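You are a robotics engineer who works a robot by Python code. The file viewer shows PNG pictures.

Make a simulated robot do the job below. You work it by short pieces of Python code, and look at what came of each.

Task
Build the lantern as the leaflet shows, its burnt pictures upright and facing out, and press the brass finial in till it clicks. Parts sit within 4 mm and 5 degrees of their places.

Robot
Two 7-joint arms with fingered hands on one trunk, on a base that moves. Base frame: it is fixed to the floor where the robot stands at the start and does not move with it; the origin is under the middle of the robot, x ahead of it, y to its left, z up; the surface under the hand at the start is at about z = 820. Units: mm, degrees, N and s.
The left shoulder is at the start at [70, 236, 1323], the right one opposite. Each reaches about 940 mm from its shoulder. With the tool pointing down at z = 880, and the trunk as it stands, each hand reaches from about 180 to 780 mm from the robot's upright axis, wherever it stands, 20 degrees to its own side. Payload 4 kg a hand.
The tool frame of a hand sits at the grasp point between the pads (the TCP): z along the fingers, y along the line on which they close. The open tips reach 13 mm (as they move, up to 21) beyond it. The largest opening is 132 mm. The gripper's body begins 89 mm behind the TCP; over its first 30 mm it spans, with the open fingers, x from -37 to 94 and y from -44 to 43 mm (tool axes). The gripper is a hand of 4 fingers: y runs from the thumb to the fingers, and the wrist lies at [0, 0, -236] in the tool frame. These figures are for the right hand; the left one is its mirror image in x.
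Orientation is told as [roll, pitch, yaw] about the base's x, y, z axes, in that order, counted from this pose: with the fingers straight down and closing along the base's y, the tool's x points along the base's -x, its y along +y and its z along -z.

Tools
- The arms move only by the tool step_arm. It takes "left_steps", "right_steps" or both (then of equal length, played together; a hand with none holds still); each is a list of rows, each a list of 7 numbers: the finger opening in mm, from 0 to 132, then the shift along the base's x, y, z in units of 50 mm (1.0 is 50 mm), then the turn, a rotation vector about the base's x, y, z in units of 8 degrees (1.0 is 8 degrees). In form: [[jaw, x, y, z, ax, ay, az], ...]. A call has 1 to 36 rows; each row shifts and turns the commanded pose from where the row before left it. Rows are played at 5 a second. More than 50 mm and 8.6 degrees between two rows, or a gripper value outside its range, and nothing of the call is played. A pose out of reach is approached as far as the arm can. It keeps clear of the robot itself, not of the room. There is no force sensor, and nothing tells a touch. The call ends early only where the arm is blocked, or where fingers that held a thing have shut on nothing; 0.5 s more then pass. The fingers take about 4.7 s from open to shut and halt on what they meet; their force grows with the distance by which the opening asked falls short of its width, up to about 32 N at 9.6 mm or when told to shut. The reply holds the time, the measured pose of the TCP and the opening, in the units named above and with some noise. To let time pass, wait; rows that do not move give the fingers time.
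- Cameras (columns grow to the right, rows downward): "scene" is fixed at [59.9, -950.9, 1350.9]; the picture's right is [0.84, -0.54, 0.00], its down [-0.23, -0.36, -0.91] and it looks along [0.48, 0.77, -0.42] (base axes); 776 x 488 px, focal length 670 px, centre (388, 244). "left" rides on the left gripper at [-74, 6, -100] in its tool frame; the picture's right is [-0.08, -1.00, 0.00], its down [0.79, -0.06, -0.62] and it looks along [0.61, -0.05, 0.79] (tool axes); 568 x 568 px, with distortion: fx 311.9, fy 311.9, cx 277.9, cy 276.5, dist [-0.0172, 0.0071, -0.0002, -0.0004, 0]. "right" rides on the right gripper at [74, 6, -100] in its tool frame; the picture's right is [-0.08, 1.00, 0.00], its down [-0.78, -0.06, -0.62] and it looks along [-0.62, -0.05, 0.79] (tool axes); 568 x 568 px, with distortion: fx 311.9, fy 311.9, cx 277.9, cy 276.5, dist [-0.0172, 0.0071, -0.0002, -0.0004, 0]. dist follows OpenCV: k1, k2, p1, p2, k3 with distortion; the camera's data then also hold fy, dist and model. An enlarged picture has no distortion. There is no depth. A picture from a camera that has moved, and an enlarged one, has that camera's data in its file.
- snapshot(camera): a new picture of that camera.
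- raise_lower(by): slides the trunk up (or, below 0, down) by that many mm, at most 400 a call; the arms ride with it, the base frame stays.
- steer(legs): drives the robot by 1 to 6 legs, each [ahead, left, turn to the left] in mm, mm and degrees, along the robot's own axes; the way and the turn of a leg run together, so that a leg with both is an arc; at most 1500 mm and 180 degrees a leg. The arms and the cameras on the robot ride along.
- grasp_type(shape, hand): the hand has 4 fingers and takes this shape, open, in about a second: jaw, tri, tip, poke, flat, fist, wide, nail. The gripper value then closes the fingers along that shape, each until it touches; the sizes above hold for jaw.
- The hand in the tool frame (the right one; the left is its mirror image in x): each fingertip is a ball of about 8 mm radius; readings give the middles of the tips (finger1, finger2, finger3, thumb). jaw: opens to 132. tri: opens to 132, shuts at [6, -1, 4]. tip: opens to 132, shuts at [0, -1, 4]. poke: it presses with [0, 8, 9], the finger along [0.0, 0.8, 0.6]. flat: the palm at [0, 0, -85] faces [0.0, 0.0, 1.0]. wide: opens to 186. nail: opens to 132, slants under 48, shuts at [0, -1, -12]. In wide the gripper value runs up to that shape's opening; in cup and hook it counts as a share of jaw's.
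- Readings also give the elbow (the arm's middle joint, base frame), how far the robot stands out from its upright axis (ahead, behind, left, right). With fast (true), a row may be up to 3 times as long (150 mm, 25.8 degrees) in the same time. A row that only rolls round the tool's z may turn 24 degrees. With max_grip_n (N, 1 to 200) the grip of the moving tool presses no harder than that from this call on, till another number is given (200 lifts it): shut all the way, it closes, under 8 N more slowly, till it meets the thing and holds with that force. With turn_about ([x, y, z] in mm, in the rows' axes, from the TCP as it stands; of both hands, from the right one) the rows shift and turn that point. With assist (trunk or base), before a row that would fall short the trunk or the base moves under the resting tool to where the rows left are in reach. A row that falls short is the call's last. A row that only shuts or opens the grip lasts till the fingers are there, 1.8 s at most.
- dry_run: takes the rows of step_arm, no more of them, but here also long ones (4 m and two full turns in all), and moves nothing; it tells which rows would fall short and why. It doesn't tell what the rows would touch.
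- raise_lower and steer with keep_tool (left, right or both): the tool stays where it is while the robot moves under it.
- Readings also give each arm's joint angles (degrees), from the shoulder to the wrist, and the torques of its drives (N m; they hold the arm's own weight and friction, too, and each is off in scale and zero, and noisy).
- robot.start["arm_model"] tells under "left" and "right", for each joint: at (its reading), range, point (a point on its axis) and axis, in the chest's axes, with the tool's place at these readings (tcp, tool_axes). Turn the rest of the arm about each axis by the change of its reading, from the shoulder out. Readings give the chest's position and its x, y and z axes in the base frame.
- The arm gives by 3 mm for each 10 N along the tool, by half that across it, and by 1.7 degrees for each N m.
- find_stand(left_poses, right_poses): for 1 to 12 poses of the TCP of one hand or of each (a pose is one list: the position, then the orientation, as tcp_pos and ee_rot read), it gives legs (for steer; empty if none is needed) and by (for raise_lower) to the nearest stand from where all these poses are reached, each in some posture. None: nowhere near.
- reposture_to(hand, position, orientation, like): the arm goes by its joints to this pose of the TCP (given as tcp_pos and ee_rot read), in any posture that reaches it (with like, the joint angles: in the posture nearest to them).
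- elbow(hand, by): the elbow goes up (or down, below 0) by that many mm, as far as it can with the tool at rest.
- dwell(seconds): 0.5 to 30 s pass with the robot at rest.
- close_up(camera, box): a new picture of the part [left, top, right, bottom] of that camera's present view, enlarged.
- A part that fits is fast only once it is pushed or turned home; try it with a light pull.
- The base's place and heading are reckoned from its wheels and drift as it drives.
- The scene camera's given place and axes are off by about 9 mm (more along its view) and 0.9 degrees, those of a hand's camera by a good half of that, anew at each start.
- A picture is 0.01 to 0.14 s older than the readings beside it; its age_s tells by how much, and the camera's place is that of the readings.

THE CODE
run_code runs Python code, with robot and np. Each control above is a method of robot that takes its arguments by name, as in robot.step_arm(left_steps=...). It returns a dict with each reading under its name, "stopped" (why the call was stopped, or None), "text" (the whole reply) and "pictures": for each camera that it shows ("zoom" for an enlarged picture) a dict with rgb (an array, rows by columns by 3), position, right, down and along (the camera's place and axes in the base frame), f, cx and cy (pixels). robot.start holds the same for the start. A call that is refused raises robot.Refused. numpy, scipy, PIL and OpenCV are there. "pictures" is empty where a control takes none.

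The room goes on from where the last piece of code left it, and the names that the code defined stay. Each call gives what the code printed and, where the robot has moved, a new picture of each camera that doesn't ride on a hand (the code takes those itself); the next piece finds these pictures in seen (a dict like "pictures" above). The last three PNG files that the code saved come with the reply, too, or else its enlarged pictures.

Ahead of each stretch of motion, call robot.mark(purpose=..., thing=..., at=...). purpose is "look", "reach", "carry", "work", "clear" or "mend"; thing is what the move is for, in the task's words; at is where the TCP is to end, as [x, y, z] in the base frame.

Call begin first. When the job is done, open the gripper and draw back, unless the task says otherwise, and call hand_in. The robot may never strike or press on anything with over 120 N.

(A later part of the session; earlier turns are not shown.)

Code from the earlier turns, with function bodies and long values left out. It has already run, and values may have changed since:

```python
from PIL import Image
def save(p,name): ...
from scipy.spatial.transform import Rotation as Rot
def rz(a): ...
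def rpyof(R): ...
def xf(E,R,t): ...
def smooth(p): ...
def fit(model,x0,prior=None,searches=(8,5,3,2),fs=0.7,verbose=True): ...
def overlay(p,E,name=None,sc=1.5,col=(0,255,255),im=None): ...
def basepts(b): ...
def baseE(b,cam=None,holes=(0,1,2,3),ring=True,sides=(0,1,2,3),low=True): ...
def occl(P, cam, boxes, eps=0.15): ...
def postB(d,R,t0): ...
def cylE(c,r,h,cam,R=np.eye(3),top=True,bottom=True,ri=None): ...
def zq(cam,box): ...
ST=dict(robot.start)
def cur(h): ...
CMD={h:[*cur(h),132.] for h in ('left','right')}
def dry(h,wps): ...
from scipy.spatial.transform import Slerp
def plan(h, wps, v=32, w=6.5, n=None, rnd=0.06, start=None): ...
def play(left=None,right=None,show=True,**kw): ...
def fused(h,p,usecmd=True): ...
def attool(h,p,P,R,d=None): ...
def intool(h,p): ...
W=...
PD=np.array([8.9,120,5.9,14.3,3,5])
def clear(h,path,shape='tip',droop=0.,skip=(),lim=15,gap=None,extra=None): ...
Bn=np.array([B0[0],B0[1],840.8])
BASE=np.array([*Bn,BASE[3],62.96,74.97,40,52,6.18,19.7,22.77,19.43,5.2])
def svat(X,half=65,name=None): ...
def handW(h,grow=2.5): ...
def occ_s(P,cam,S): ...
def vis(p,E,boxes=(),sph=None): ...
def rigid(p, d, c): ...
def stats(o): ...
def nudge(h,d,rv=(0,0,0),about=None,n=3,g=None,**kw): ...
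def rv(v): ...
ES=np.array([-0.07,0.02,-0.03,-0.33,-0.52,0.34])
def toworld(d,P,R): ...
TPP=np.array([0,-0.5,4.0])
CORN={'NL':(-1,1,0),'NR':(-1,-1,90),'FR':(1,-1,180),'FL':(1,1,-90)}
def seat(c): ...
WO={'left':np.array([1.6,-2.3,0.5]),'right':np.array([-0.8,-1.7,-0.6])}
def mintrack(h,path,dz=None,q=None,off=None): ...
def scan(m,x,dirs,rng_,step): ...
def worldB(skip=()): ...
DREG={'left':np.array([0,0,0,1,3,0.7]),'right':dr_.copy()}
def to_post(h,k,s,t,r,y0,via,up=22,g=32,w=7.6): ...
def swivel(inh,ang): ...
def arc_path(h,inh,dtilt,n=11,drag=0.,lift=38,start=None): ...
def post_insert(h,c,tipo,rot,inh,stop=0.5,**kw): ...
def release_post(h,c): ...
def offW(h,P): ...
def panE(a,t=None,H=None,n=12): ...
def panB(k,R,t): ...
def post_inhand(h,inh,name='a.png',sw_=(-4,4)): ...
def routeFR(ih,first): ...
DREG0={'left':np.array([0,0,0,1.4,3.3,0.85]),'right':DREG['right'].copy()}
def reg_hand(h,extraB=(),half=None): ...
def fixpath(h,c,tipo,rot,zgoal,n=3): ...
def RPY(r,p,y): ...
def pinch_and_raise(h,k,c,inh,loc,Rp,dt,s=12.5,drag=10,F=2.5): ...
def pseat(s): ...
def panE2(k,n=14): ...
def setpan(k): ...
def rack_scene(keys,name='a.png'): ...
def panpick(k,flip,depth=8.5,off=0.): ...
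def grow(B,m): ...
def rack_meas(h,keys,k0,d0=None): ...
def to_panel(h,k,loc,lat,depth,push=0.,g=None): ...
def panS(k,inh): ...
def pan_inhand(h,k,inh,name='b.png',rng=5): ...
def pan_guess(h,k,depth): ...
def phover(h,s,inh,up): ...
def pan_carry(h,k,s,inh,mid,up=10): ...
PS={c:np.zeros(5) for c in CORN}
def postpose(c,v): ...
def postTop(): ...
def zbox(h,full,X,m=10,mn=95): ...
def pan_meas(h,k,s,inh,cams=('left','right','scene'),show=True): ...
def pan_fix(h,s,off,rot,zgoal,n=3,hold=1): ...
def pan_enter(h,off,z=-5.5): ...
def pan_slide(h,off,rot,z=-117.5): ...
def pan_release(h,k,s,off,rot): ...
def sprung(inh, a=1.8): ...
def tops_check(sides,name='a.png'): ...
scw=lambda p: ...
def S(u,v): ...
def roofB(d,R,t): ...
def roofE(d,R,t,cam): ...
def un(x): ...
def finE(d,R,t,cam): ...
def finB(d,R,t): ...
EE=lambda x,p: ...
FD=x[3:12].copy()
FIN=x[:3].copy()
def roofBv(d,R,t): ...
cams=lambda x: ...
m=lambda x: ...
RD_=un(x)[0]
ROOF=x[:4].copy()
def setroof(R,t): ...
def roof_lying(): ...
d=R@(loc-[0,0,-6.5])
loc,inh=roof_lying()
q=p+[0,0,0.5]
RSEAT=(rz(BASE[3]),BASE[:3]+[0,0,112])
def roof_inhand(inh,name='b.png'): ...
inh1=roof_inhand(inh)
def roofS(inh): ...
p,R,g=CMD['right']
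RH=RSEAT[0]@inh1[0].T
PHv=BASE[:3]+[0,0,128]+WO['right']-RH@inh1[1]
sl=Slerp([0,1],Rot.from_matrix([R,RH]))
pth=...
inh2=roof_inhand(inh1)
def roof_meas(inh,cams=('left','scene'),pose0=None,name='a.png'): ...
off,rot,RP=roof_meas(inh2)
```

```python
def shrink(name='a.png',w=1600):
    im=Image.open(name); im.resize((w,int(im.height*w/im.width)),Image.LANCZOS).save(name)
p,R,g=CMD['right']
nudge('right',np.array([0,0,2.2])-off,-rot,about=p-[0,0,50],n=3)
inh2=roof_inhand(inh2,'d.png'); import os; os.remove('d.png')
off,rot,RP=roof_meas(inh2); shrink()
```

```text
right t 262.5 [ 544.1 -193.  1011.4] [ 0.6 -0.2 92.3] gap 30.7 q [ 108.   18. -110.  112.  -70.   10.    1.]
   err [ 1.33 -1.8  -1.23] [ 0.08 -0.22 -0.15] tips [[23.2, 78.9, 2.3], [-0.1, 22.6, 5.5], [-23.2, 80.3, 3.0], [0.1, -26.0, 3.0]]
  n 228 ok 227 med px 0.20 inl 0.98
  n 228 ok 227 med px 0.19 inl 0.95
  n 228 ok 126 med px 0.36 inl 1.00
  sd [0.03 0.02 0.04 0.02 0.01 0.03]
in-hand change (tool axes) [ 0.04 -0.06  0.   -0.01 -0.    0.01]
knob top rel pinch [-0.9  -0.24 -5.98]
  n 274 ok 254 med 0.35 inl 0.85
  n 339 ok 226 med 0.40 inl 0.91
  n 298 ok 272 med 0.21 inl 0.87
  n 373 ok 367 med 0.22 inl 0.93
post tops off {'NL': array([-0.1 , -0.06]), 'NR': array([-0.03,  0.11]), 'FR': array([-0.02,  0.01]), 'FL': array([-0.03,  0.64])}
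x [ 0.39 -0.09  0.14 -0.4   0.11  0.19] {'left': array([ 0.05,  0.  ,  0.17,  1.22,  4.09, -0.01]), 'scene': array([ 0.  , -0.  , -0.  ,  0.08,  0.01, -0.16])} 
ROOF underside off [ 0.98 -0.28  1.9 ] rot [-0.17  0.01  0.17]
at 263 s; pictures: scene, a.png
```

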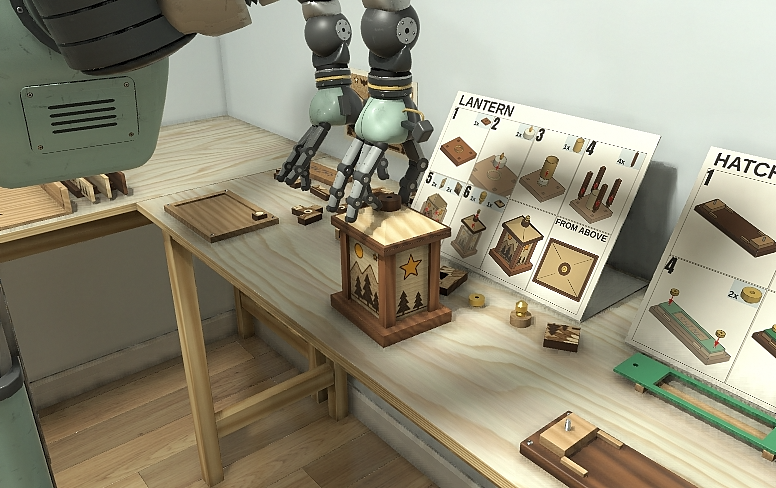

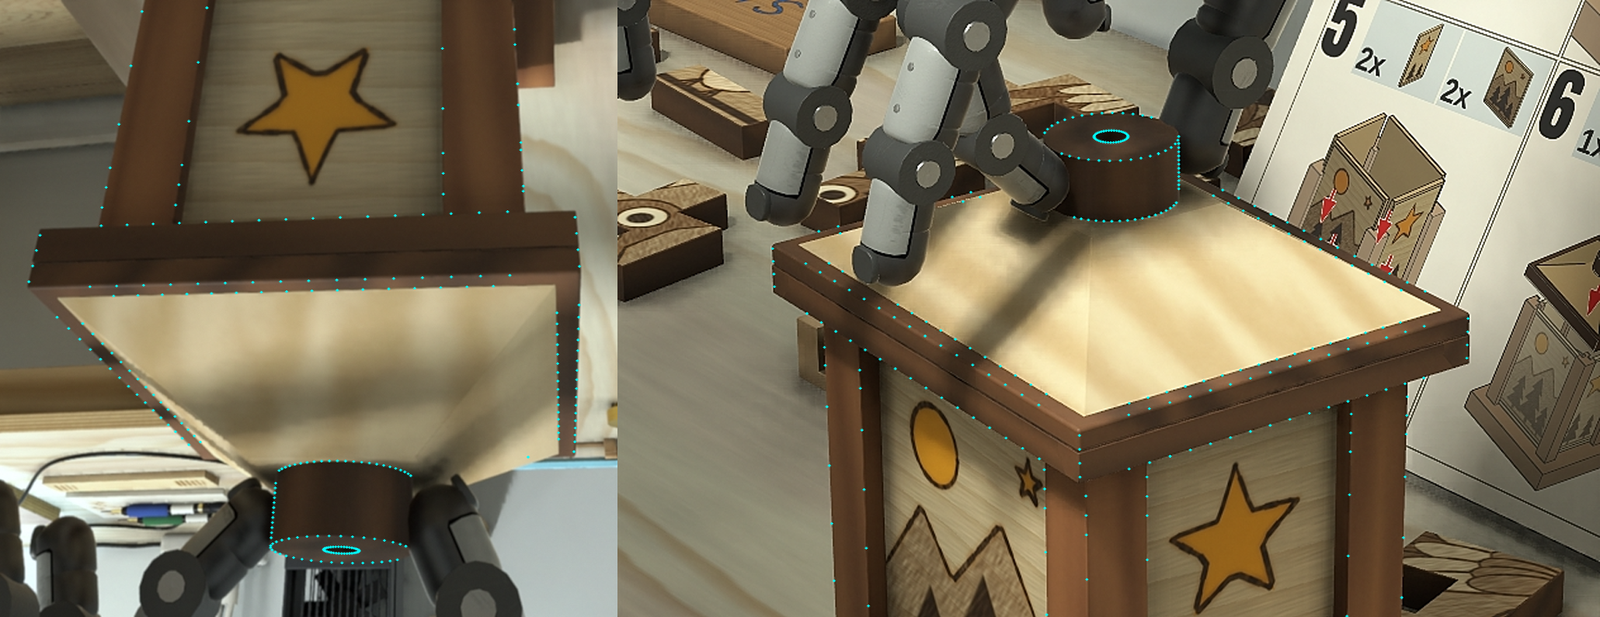

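```python
p,R,g=CMD['right']
play(right=[(p+[-0.95,0.2,-z],R,g) for z in (0.2,0.9,2.2,3.6,5.0)])
inh3=roof_inhand(inh2,'d.png'); os.remove('d.png')
off,rot,RP=roof_meas(inh3); shrink()
```

```text
right t 264.0 [ 542.1 -193.2 1006.6] [ 0.6 -0.2 92.3] gap 30.7 q [ 107.   18. -110.  113.  -70.   10.    2.]
   err [ 0.28 -2.2  -1.03] [ 0.08 -0.22 -0.15] tips [[23.2, 78.9, 2.3], [-0.1, 22.6, 5.5], [-23.2, 80.3, 3.0], [0.1, -26.0, 3.0]]
  n 228 ok 227 med px 0.20 inl 0.97
  n 228 ok 227 med px 0.20 inl 0.94
  n 228 ok 127 med px 0.37 inl 1.00
  sd [0.03 0.02 0.04 0.02 0.01 0.03]
in-hand change (tool axes) [-0.01 -0.22 -0.02 -0.01  0.    0.01]
knob top rel pinch [-0.89 -0.24 -5.98]
  n 270 ok 251 med 0.37 inl 0.82
  n 335 ok 229 med 0.39 inl 0.87
  n 286 ok 256 med 0.18 inl 0.88
  n 361 ok 353 med 0.22 inl 0.93
post tops off {'NL': array([-0.04, -0.14]), 'NR': array([-0.01,  0.06]), 'FR': array([ 0.05, -0.04]), 'FL': array([0.11, 0.5 ])}
x [ 0.41 -0.16  0.06 -0.9  -0.09  0.81] {'left': array([ 0.16, -0.05,  0.12,  1.36,  4.26,  0.05]), 'scene': array([ 0.01,  0.  , -0.01,  0.1 , -0.08, -0.08])} 
ROOF underside off [-1.02  0.01 -2.65] rot [ 0.04 -0.04  0.05]
at 264 s; pictures: scene, a.png
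```

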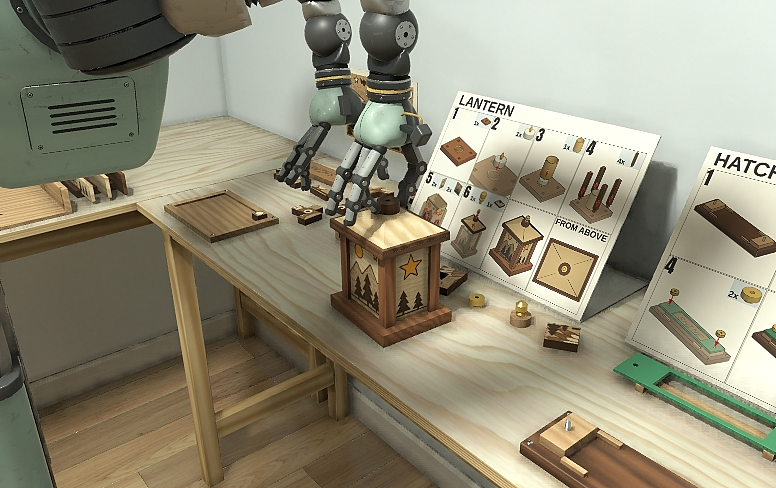

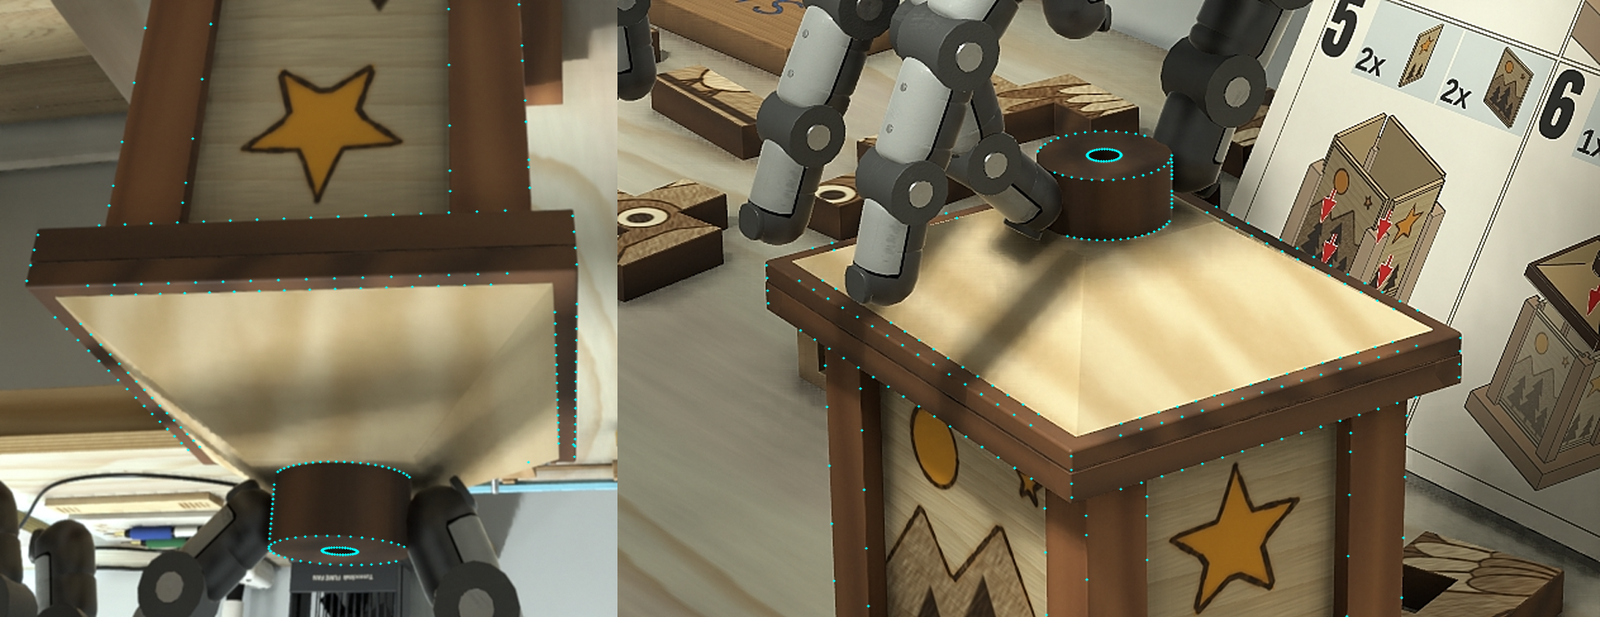

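```python
p,R,g=CMD['right']
play(right=[(p+[0.5,0,-z],R,g) for z in (1.2,3.0,4.8,6.2)])
inh4=roof_inhand(inh3,'d.png'); os.remove('d.png')
off,rot,RP=roof_meas(inh4); shrink()
```

```text
right t 265.1 [ 542.8 -193.7 1003.2] [ 0.5 -0.2 92.3] gap 30.9 q [ 107.   17. -112.  112.  -68.    9.    2.]
   err [ 0.48 -2.7   1.77] [ 0.09 -0.32 -0.15] tips [[23.2, 78.9, 2.3], [-0.1, 22.6, 5.5], [-23.2, 80.3, 3.0], [0.1, -26.0, 3.0]]
  n 229 ok 229 med px 0.20 inl 0.98
  n 229 ok 227 med px 0.19 inl 0.95
  n 229 ok 127 med px 0.38 inl 1.00
  sd [0.03 0.02 0.04 0.02 0.01 0.03]
in-hand change (tool axes) [-0.05 -0.03  0.01  0.03 -0.03 -0.43]
knob top rel pinch [-0.86 -0.27 -6.41]
  n 266 ok 249 med 0.42 inl 0.84
  n 331 ok 234 med 0.38 inl 0.88
  n 275 ok 247 med 0.18 inl 0.88
  n 350 ok 342 med 0.25 inl 0.94
post tops off {'NL': array([-0.25,  0.1 ]), 'NR': array([-0.22,  0.15]), 'FR': array([-0.23,  0.17]), 'FL': array([-0.01,  0.4 ])}
x [ 0.35 -0.13  0.07 -0.44  0.72 -0.22] {'left': array([ 0.09, -0.03,  0.12,  1.25,  4.24,  0.24]), 'scene': array([ 0.01,  0.  , -0.01,  0.11, -0.03, -0.11])} 
ROOF underside off [-0.03  0.35 -7.82] rot [ 0.03 -0.02  0.1 ]
at 265 s; pictures: scene, a.png
```

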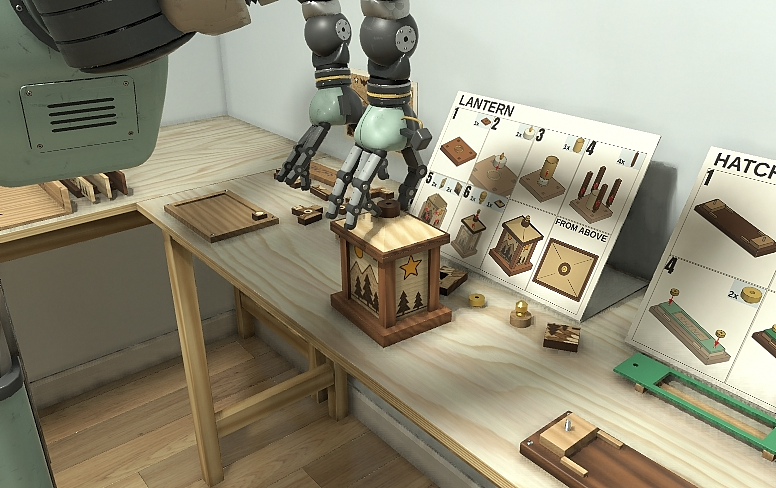

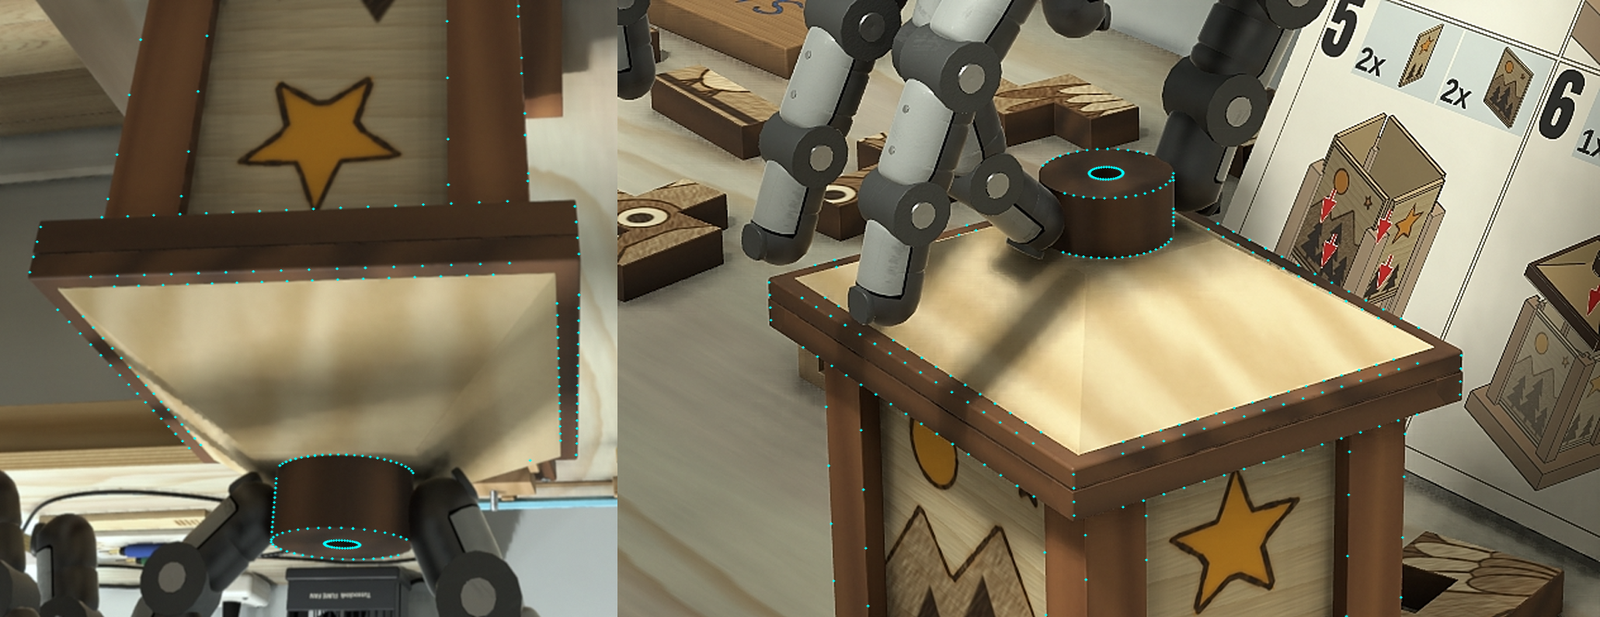

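```python
setroof(*RP); p,R,g=CMD['right']
Rf=RPY(2.5,0,92); pkF=FIN+[0,0,14]-Rf@TPP
pth=plan('right',[(p+[0,0,36],R,46),([650,-285,1030],Rf,32),(pkF+WO['right']+[0,-2,90],Rf,32),(pkF+WO['right']+[0,0,28],Rf,32)],start=(p,R,46))
clear('right',offW('right',pth+[(pkF+WO['right'],Rf,28)]),lim=25,skip=tuple('roof%d'%i for i in (1,2,3,4,7,8,9))); mintrack('right',pth); assert 'every row' in dry('right',pth+[(pkF+WO['right'],Rf,28)])['text']
robot.mark(purpose='clear',thing='roof',at=[float(v) for v in p+[0,0,36]])
play(right=[(p,R,46)])
robot.mark(purpose='reach',thing='brass finial',at=[float(v) for v in pkF+WO['right']])
play(right=pth+[pth[-1]])
def fin_stand():
    h='right'; z=zq(h,[0,0,568,568]); P,R=fused(h,z); t=FIN+WO[h]; I3=np.eye(3)
    p=attool(h,zbox(h,attool(h,z,P,R),[t+[0,0,23],t-[0,0,14]],45),P,R); smooth(p)
    EE=lambda t:np.vstack([finE(FD,I3,t,p),cylE(t-[0,0,FD[1]],FD[0],FD[1],p)]); ok=vis(p,EE(t),finB(FD,I3,t)); m=lambda x:[(p,EE(x)[ok])]
    x=scan(m,t,[p['right'],p['down']]*2,4,0.15); x=fit(m,x,lambda x:(x-t)/[3,3,2],searches=(6,4,3,2))
    loc=x+[0,0,14]-(P+R@TPP); print(x-t,'head rel. pinch (world axes)',loc); overlay(*m(x)[0],name='b.png',sc=1.4); return loc,(R.T,R.T@(x-P))
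loc,inh=fin_stand()
```

```text
clearance: [(('fin', 'th'), (-2.0, 13)), (('fin', 'f2'), (-1.0, 13)), (('roof6', 'th'), (7.2, 0)), (('roof6', 'f2'), (8.8, 0)), (('roof5', 'th'), (12.8, 0)), (('roof5', 'f2'), (14.1, 0)), (('table', 'th'), (17.8, 13)), (('table', 'f2'), (20.0, 13))]
   margins [19, 21, 21, 21, 21, 20, 20, 20, 20, 20, 20, 20, 20] [  91.   21. -120.   72.  -64.   12.  -39.]
every row is in reach
right t 266.8 [ 543.4 -193.  1001.8] [ 0.6 -0.2 92.3] gap 46.1 q [ 107.   17. -112.  112.  -68.    9.    1.]
   err [ 1.08 -2.    0.37] [ 0.08 -0.22 -0.15] tips [[22.6, 97.9, -8.0], [0.7, 30.8, 5.5], [-22.7, 99.7, -10.4], [1.5, -32.0, 2.6]]
right t 270.3 [ 695.7 -325.1  881.4] [ 2.5 -0.1 92. ] gap 30.7 q [  95.   20. -125.   75.  -60.   15.  -35.]
   err [ 0.46 -1.39  0.8 ] [0.1 0.  0. ] tips [[23.1, 99.9, -10.3], [0.5, 23.8, 4.5], [-23.3, 101.7, -12.0], [-0.2, -26.0, 4.3]]
  n 248 ok 243 med px 0.24 inl 0.93
  sd [0.01 0.04 0.09]
[-0.33  0.96 -0.69] head rel. pinch (world axes) [ -0.98   2.02 -29.02]
at 270 s; pictures: scene, b.png
```

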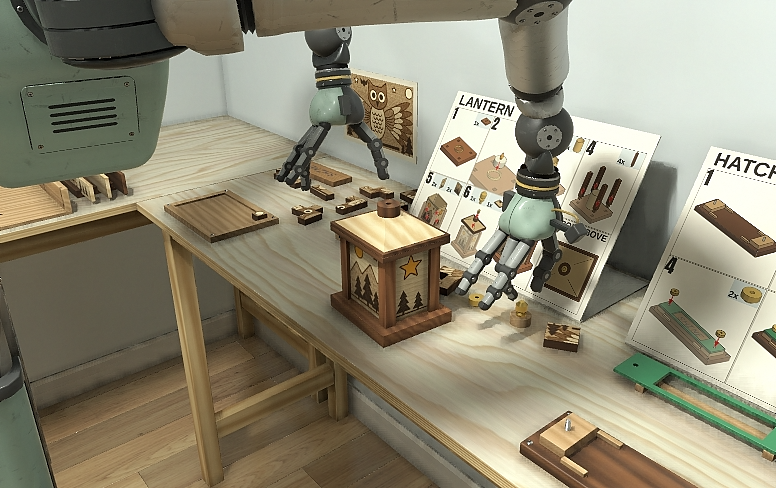

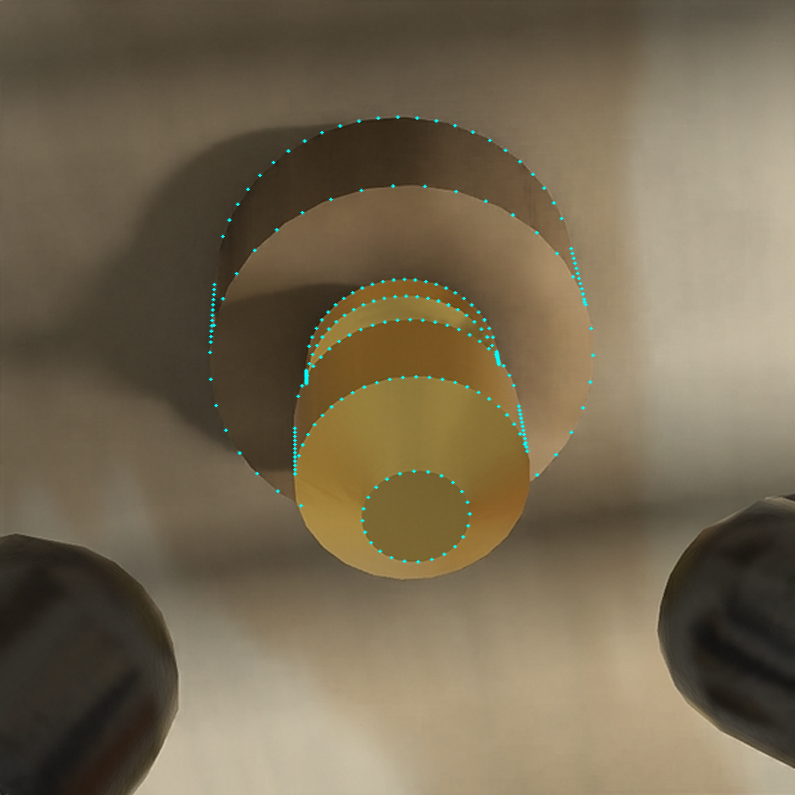

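```python
p,R,g=CMD['right']; d=loc+[0,-0.2,0.7]
pth=plan('right',[(p+d*[1,1,.5],R,26),(p+d,R,26)],v=9)
play(right=pth+[pth[-1]]); loc,inh=fin_stand(); _=svat(FIN+[0,0,14],32,'a.png'); save(zq('right',[215,200,355,340]),'c.png')
```

```text
right t 271.6 [ 697.2 -323.8  854.1] [ 2.5 -0.1 92. ] gap 26.8 q [  92.   19. -126.   72.  -58.   14.  -36.]
   err [ 2.94 -1.91  1.82] [0.1 0.  0. ] tips [[23.4, 102.0, -11.6], [0.0, 21.1, 4.7], [-22.6, 103.0, -11.5], [-0.1, -21.6, 4.0]]
  n 242 ok 240 med px 0.29 inl 0.95
  sd [0.01 0.04 0.07]
[ 0.35  1.5  -0.25] head rel. pinch (world axes) [-0.54  0.45 -1.04]
at 272 s; pictures: scene, b.png, a.png, c.png
```

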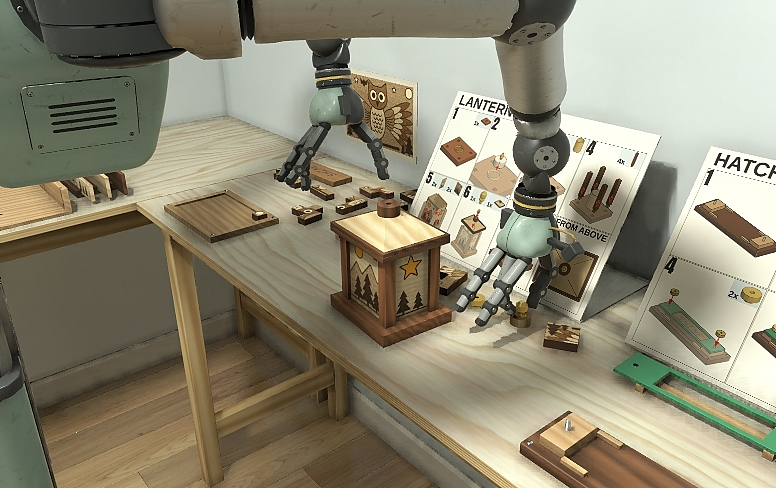

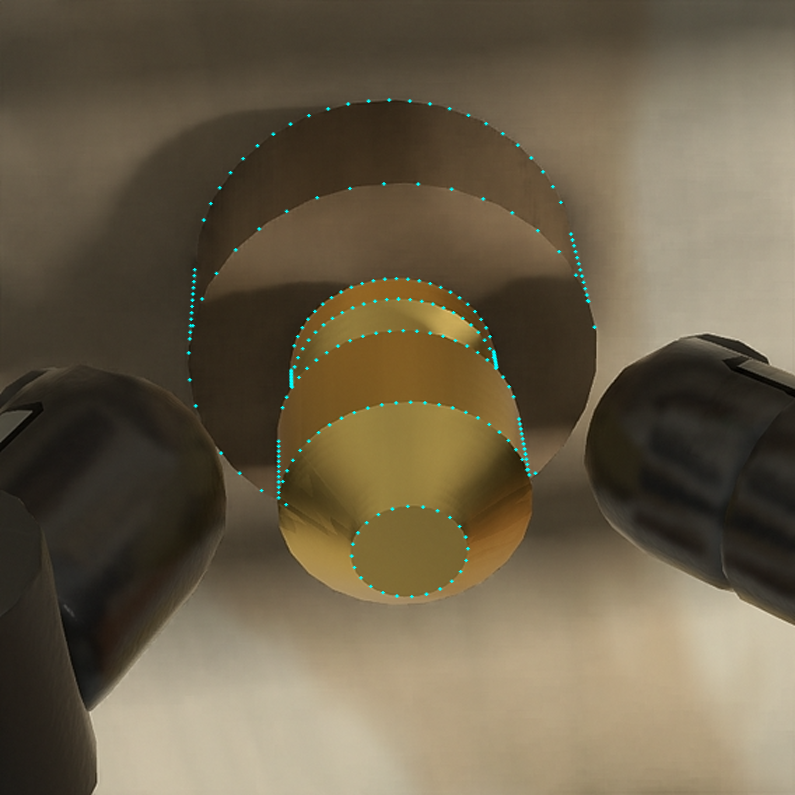

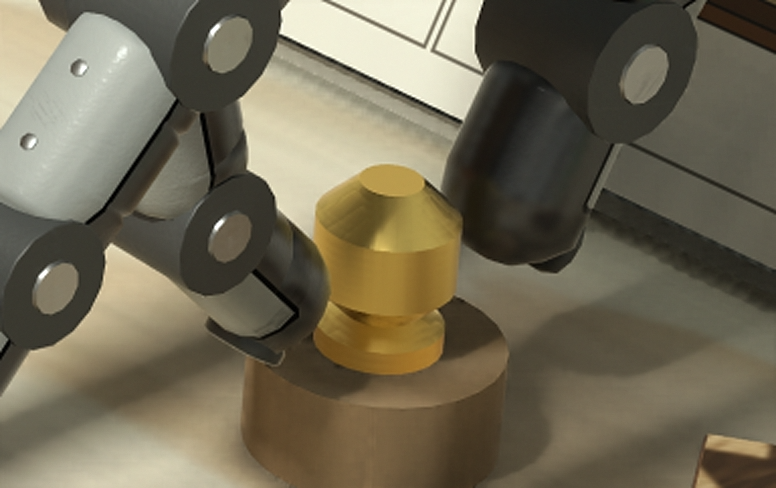

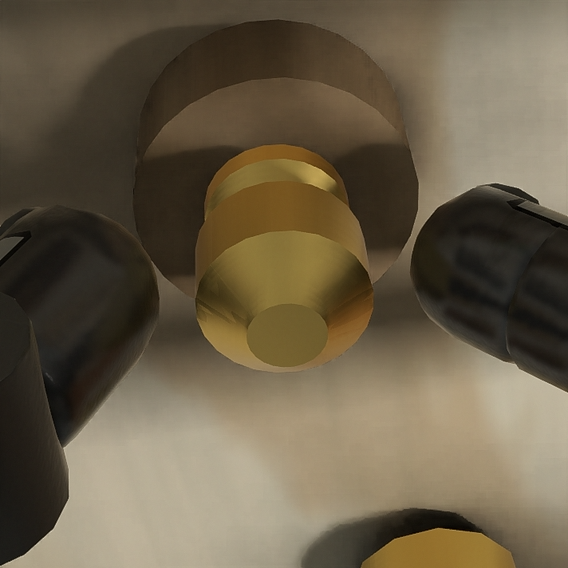

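```python
p,R,g=CMD['right']; d=np.array([-0.3,0.3,-1.0]); q=p+d; inh=(inh[0],inh[1]-R.T@d)
play(right=[(q,R,21),(q,R,0)],max_grip_n=4)
if ST['right_finger_gap']>18.3: play(right=[(q,R,0)]*3)
assert 13<ST['right_finger_gap']<18.5
KN=RP[1]+RP[0]@[0,0,RD_[7]]; print('knob',KN)
robot.mark(purpose='carry',thing='brass finial to the hole in the roof',at=[float(v) for v in KN+[0,0,18]+WO['right']])
play(right=[(q+[0,0,z],R,0) for z in (0,1.5,4,8,14,22,30)])
_=svat(FIN+[0,0,24],36,'a.png'); save(zq('right',[215,180,355,320]),'c.png')
```

```text
right t 273.3 [ 696.1 -324.6  853.5] [ 2.5 -0.1 92. ] gap 14.2 q [  92.   19. -126.   72.  -58.   14.  -36.]
   err [ 2.14 -3.01  2.22] [0.1 0.  0. ] tips [[22.7, 94.0, -5.0], [-0.5, 14.9, 5.0], [-22.8, 94.0, -5.1], [0.1, -15.9, 3.5]]
knob [ 544.45 -189.4  1005.16]
right t 275.2 [ 696.3 -323.   881.8] [ 2.5 -0.2 92. ] gap 13.9 q [  95.   20. -125.   75.  -60.   14.  -35.]
   err [ 2.34 -1.41  0.52] [0.2  0.01 0.  ] tips [[22.9, 85.4, -1.2], [-0.5, 14.9, 5.0], [-22.4, 87.0, -0.1], [0.1, -15.9, 3.5]]
at 275 s; pictures: scene, a.png, c.png
```

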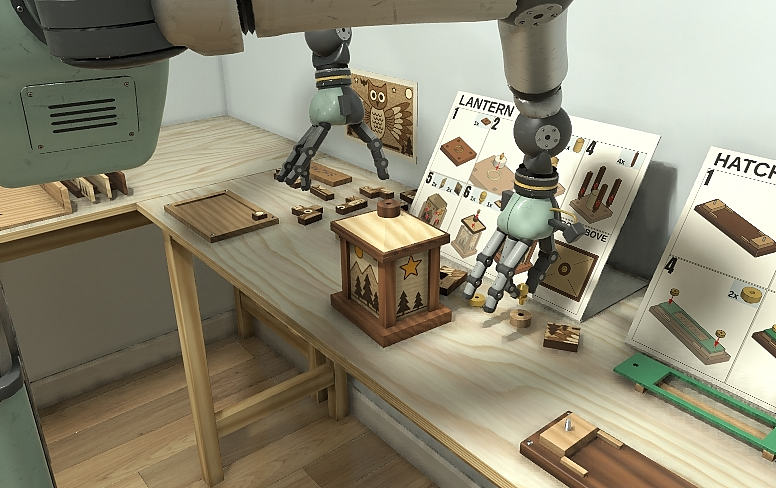

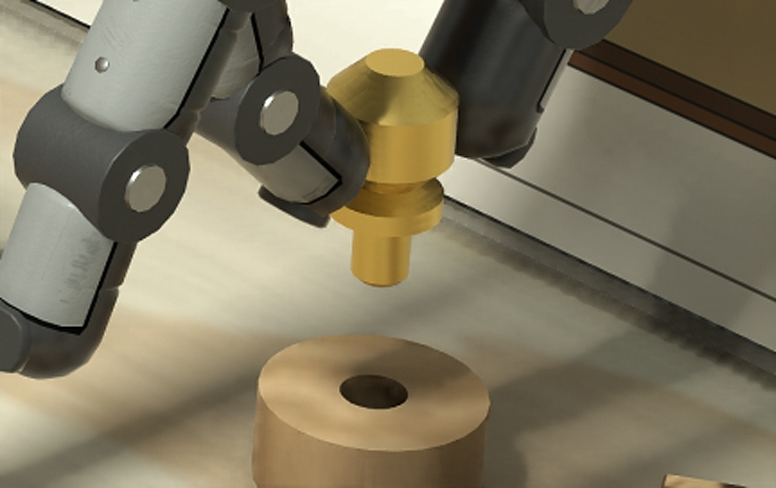

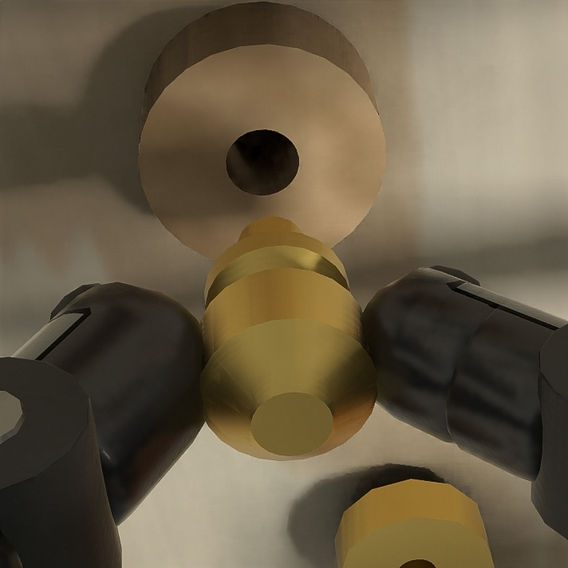

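```python
PL=10.5
def finE2(R,t,cam,L=None):
    L=PL if L is None else L; return np.vstack([finE(FD,R,t,cam),cylE(t-R@[0,0,L],3.98,L,cam,R,top=False)])
def finB2(R,t): return finB(FD,R,t)+[(R@rz(w),t,(-8*.92,-8*.38,0),(8*.92,8*.38,3)) for w in(0,45,90,135)]
def vis2(p,E,B,gr=0.8):
    S=[]
    for h in ('left','right'):
        s,k=handW(h,gr); s[:,:3]+=DREG[h][3:]; S.append(s[np.linalg.norm(s[:,:3]-p['position'],axis=1)>s[:,3]+8])
    return ~(occ_s(E[:,:3],p['position'],np.vstack(S))|occl(E[:,:3],p['position'],B))
def fin_inhand(inh,name='b.png'):
    h='right'; z=zq(h,[232,212,332,312]); P,R=toworld(DREG[h],*cur(h)); p=intool(h,z); smooth(p); R0_,t0=inh; c=np.array([0,0,4.])
    def pose(x): Q=rv([x[0],x[1],0]); return Q@R0_,c+Q@(t0-c)+x[2:5]
    pw=attool(h,z,P,R); ok=vis2(pw,finE2(R@R0_,P+R@t0,pw),finB2(R@R0_,P+R@t0)); m=lambda x:[(p,finE2(*pose(x),p)[ok])]
    x=scan(m,np.zeros(5),[np.r_[0,0,p['right']],np.r_[0,0,p['down']]]*2,2,0.1); x=fit(m,x,lambda x:x/[4,4,2,2,2],searches=(8,5,3,2)); print('in-hand change',x)
    if name: overlay(*m(x)[0],name=name,sc=1.3)
    Rr,tr=pose(x); print('pinch in finial frame',Rr.T@(TPP-tr)); return Rr,tr
inh1=fin_inhand(inh)
p,R,g=CMD['right']; ax=R@inh1[0][:,2]; Q=Rot.from_rotvec(np.cross(ax,[0,0,1.])).as_matrix(); RH=Q@R; PHv=KN+[0,0,12+6]+WO['right']+[-0.6,1.2,0]-RH@inh1[1]; print(PHv,rpyof(RH))
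pth=plan('right',[(np.r_[p[:2]+[-8,0],PHv[2]],RH,0),([620,-255,PHv[2]+28],RH,0),(PHv+[0,0,18],RH,0),(PHv,RH,0)],v=26)
clear('right',offW('right',pth),gap=14,droop=.6,extra=np.array([[*(inh1[1]+inh1[0]@[0,0,-8]),4]]),lim=20); mintrack('right',pth); assert 'every row' in dry('right',pth+[(PHv-[0,0,30],RH,0)])['text']
play(right=pth+[pth[-1]])
inh2=fin_inhand(inh1)
def fin_meas(inh,cams=('right','left','scene'),pose0=None,name='a.png'):
    h='right'; V=[]; PR={}; Rk,tk=RP; ctr=KN+[0,0,10]
    for cam in cams:
        if cam=='scene': V+=[(cam,rigid(svat(ctr,32),ES,Bn),0),(cam,rigid(svat(KN-[0,0,30],85),ES,Bn),1)]
        else:
            z=zq(cam,[0,0,568,568]); PR[cam]=fused(cam,z); full=rigid(attool(cam,z,*PR[cam]),DREG[cam],Bn); cs=[tk+Rk@[a*59,b*71,0] for a in(-1,1) for b in(-1,1)]+[KN]
            V+=[(cam,attool(cam,zbox(cam,full,[ctr],58 if cam==h else 40,70),*PR[cam]),0),(cam,attool(cam,zbox(cam,full,cs,12),*PR[cam]),1)]
    for v in V: smooth(v[1])
    ci={c:5+6*i for i,c in enumerate(cams)}; cv=lambda x,cam,p:rigid(p,x[ci[cam]:ci[cam]+6],Bn); x=np.r_[np.zeros(5),np.concatenate([DREG[c] for c in cams])]; I=np.eye(len(x))
    def start():
        P,R=toworld(x[ci[h]:ci[h]+6] if h in cams else DREG[h],*PR.get(h,cur(h))); return (R@inh[0],P+R@inh[1]) if pose0 is None else pose0
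    R0_,t0=start()
    def pose(x): Q=rv([x[0],x[1],0]); c=t0+R0_@[0,0,10]; return Q@R0_,c+Q@(t0-c)+x[2:5]
    def mk(x,parts='pw',only=None):
        Rr,tr=pose(x); L=[]
        for cam,p,wide in V:
            if only and cam!=only: continue
            q=cv(x,cam,p); E=finE2(Rr,tr,q); a=vis2(q,E,finB2(Rr,tr))&(E[:,2]>KN[2]+0.3)&('p' in parts and not wide)
            ER=roofE(RD_,Rk,tk,q); ER=ER[vis2(q,ER,roofBv(RD_,Rk,tk)+grow(finB2(Rr,tr),1.2)+[(Rr@rz(w),tr,(-4.3,-1.8,-12),(4.3,1.8,0)) for w in(0,45,90,135)],2.5)&('w' in parts)]; L.append((cam,p,a,ER))
        return lambda x:[(cv(x,cam,p),np.vstack([finE2(*pose(x),p)[a],ER])) for cam,p,a,ER in L if a.any() or len(ER)]
    mu=np.r_[np.zeros(5),np.concatenate([np.zeros(6) if c=='scene' else np.r_[0,0,0,DREG0[c][3:]] for c in cams])]
    sg=np.r_[3,3,3,3,3,np.concatenate([[.03,.03,.03,.2,.2,.2] if c=='scene' else [.3,.3,.3,3,3,3] for c in cams])]
    for cam in cams:
        p=[v[1] for v in V if v[0]==cam][0]; D=[I[ci[cam]+3:ci[cam]+6].T@p[a] for a in('right','down','along')]
        if cam!='scene': x=scan(mk(x,'w',cam),x,D+D[:2],2.4,0.15)
    x=fit(mk(x,'w'),x,lambda x:(x-mu)/sg,searches=(5,3),verbose=False); R0_,t0=start()
    x=scan(mk(x,'p'),x,[I[4],I[2],I[3],I[4]],1.2,0.1)
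    x=fit(mk(x),x,lambda x:(x-mu)/sg,searches=(6,4),verbose=False); m=mk(x); x=fit(m,x,lambda x:(x-mu)/sg,searches=(3,2),verbose=False); stats(m(x)[::2])
    for c in cams: DREG[c]=x[ci[c]:ci[c]+6].copy()
    Rr,tr=pose(x); ax=Rr[:,2]; rot=np.degrees(np.cross([0,0,1.],ax)); off=tr-ax*12-KN; print('x',x[:5],'scene',DREG['scene'],'\nPIN TIP off',off,'rot',rot,'collar gap %.2f'%(tr[2]-KN[2]))
    o=m(x); ims=[]
    for i in range(0,len(V),2):
        im=overlay(*o[i],sc=1.0 if V[i][0]!='scene' else 1.165); c0=(im.shape[1]-568)//2; ims.append(im[:568,c0:c0+568])
    Image.fromarray(np.hstack(ims)).save(name); P,R=toworld(DREG[h],*PR.get(h,cur(h)))
    global FP; FP=(Rr,tr); return off,rot,(R.T@Rr,R.T@(tr-P))
off,rot,inh3=fin_meas(inh2)
```

```text
n 165 ok 159 med px 0.35 inl 0.78
  sd [0.05 0.08 0.07 0.01 0.11]
in-hand change [ 0.89 -0.21 -0.04  0.54 -0.57]
pinch in finial frame [ 0.75 -0.17 13.43]
[ 543.53 -190.07 1040.01] [ 3.38  0.16 92.  ]
clearance: [(('fin', 'held'), (1.8, 0)), (('roof6', 'held'), (6.0, 16)), (('roof7', 'held'), (6.0, 16)), (('roof8', 'held'), (6.0, 16)), (('roof9', 'held'), (6.0, 16)), (('fin', 'th'), (17.8, 0)), (('fin', 'f2'), (19.4, 0))]
   margins [21, 19, 18, 17, 17, 17, 17, 17, 18, 18, 19, 20, 21, 21, 22, 23, 23] [ 118.   14. -118.  111.  -61.   21.    3.]
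every row is in reach
right t 279.0 [ 543.7 -189.6 1040.4] [ 3.5 -0.1 91.9] gap 13.8 q [ 111.   17. -110.  110.  -71.   18.    1.]
   err [0.17 0.47 0.39] [ 0.26  0.13 -0.1 ] tips [[22.9, 85.4, -1.2], [-0.5, 14.9, 5.0], [-22.4, 87.0, -0.1], [-0.3, -17.5, 4.5]]
  n 162 ok 158 med px 0.42 inl 0.84
  sd [0.05 0.07 0.08 0.01 0.12]
in-hand change [-1.4   0.08  0.15 -0.39 -0.16]
pinch in finial frame [ 0.34 -0.04 13.29]
  n 382 ok 261 med 0.39 inl 0.87
  n 438 ok 272 med 0.34 inl 0.84
  n 463 ok 278 med 0.29 inl 0.91
x [ 0.03  0.   -0.03  0.06 -0.09] scene [ 0.02  0.02  0.01 -0.22  0.17  0.02] 
PIN TIP off [-0.49  1.87  6.91] rot [ 0.1   1.36 -0.  ] collar gap 18.91
at 279 s; pictures: scene, b.png, a.png
```

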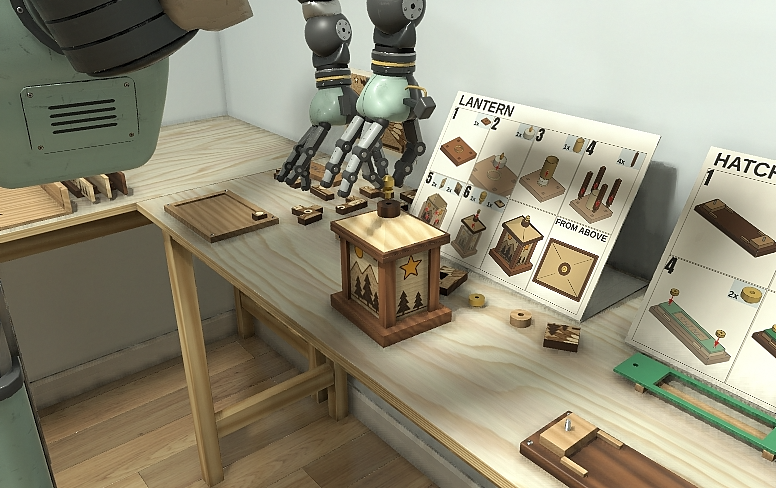

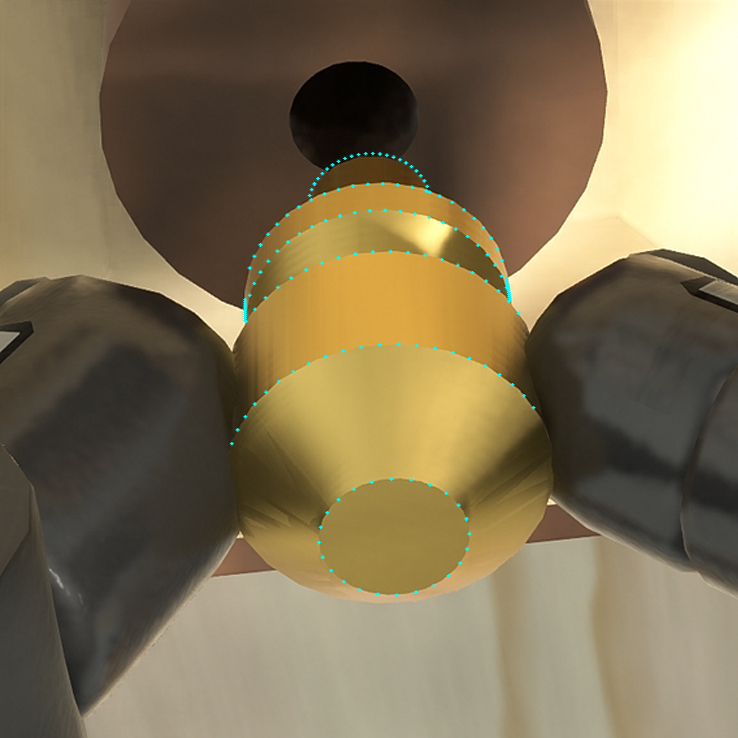

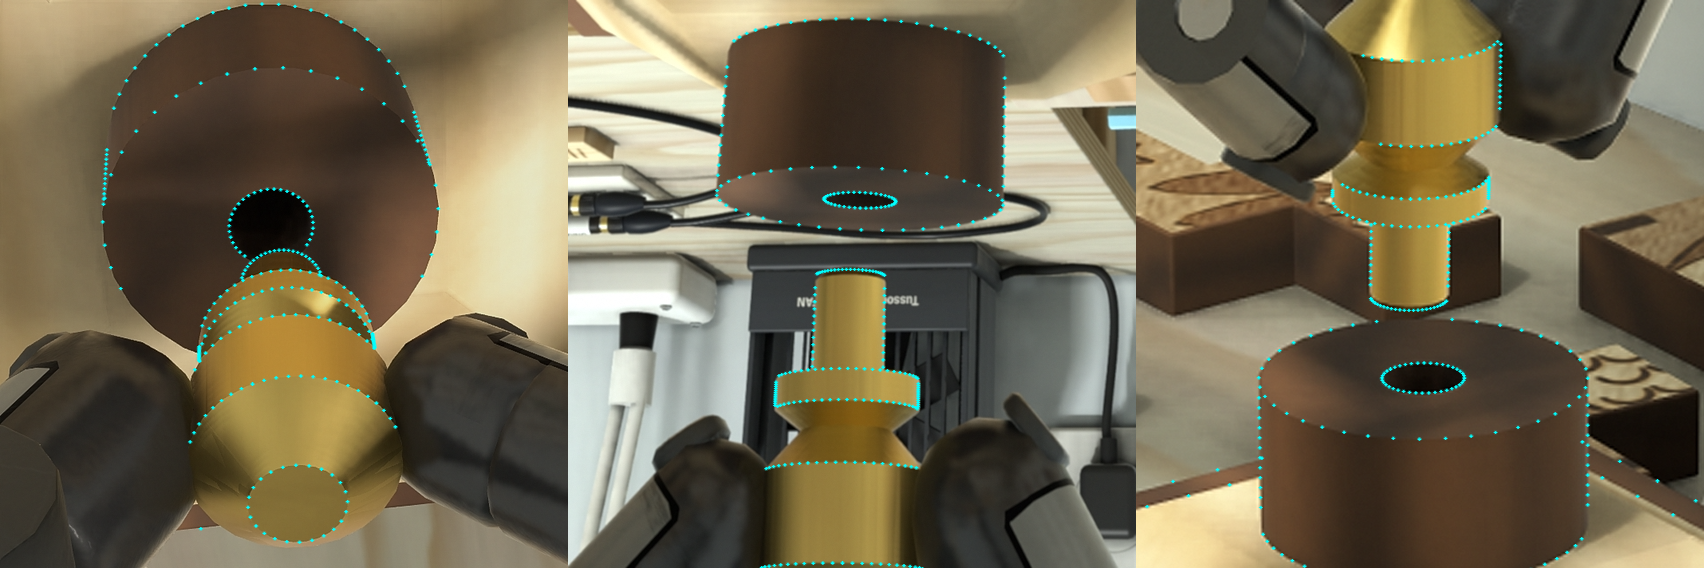

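```python
p,R,g=CMD['right']
nudge('right',(np.array([0,0,1.6])-off)*[0.8,0.85,1],-rot,about=p-[0,0,29],n=3)
off,rot,inh3=fin_meas(inh3)
```

```text
right t 280.5 [ 543.4 -193.3 1034.9] [ 2.3  0.4 91.8] gap 13.8 q [ 111.   17. -110.  112.  -70.   16.    1.]
   err [ 0.16 -1.7   0.21] [-0.1   0.27 -0.2 ] tips [[22.9, 85.4, -1.2], [-0.5, 14.9, 5.0], [-22.4, 87.0, -0.1], [-0.3, -17.5, 4.5]]
  n 354 ok 237 med 0.35 inl 0.85
  n 419 ok 286 med 0.37 inl 0.92
  n 447 ok 284 med 0.30 inl 0.92
x [-0.24 -0.03 -0.04  0.09 -0.18] scene [ 0.03  0.01  0.01 -0.16  0.24 -0.01] 
PIN TIP off [ 0.35 -1.03  0.59] rot [-0.46  0.14  0.  ] collar gap 12.59
at 281 s; pictures: scene, a.png
```

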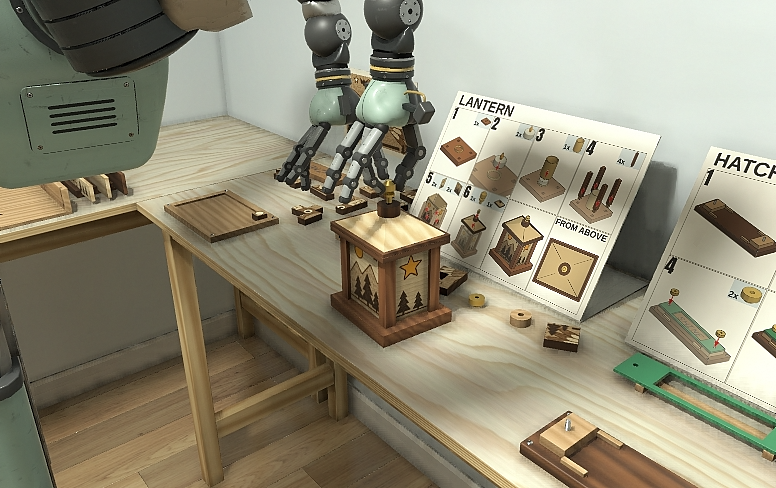

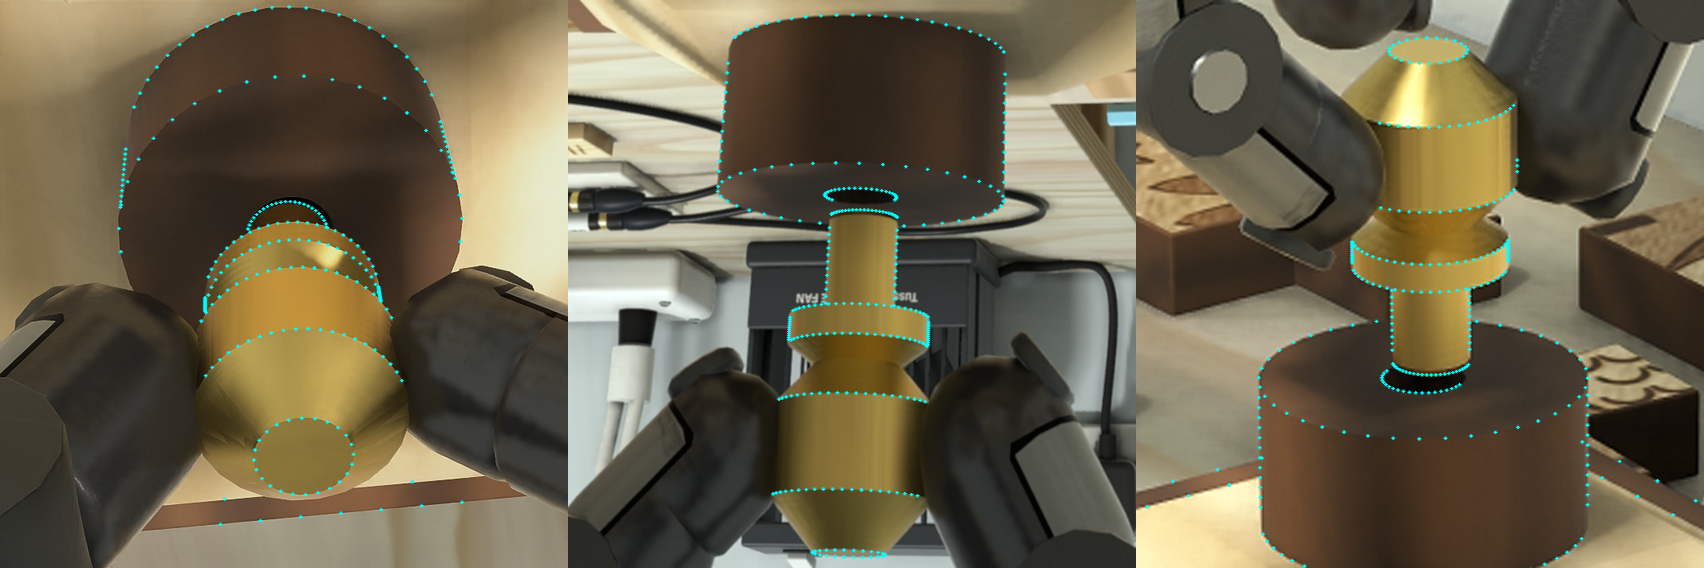

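```python
p,R,g=CMD['right']
play(right=[(p+[-0.15,0.6,0],R,g)]*2)
off,rot,inh3=fin_meas(inh3)
if np.hypot(*off[:2])<0.6:
    p,R,g=CMD['right']; play(right=[(p+[-off[0]*.4,-off[1]*.4,-z],R,g) for z in (0.6,1.6,3.2,5.2)])
    off,rot,inh4=fin_meas(inh3)
```

```text
right t 281.0 [ 543.4 -193.4 1034.9] [ 2.3  0.4 91.8] gap 13.8 q [ 111.   17. -110.  112.  -70.   16.    1.]
   err [ 0.31 -2.4   0.21] [-0.1   0.27 -0.2 ] tips [[22.9, 85.4, -1.2], [-0.5, 14.9, 5.0], [-22.4, 87.0, -0.1], [-0.3, -17.5, 4.5]]
  n 351 ok 232 med 0.34 inl 0.89
  n 420 ok 291 med 0.37 inl 0.90
  n 448 ok 286 med 0.35 inl 0.94
x [-0.03 -0.06 -0.   -0.    0.01] scene [ 0.03  0.    0.01 -0.15  0.24 -0.02] 
PIN TIP off [ 0.29 -1.07  0.54] rot [-0.47  0.13  0.  ] collar gap 12.54
at 281 s; pictures: scene, a.png
```

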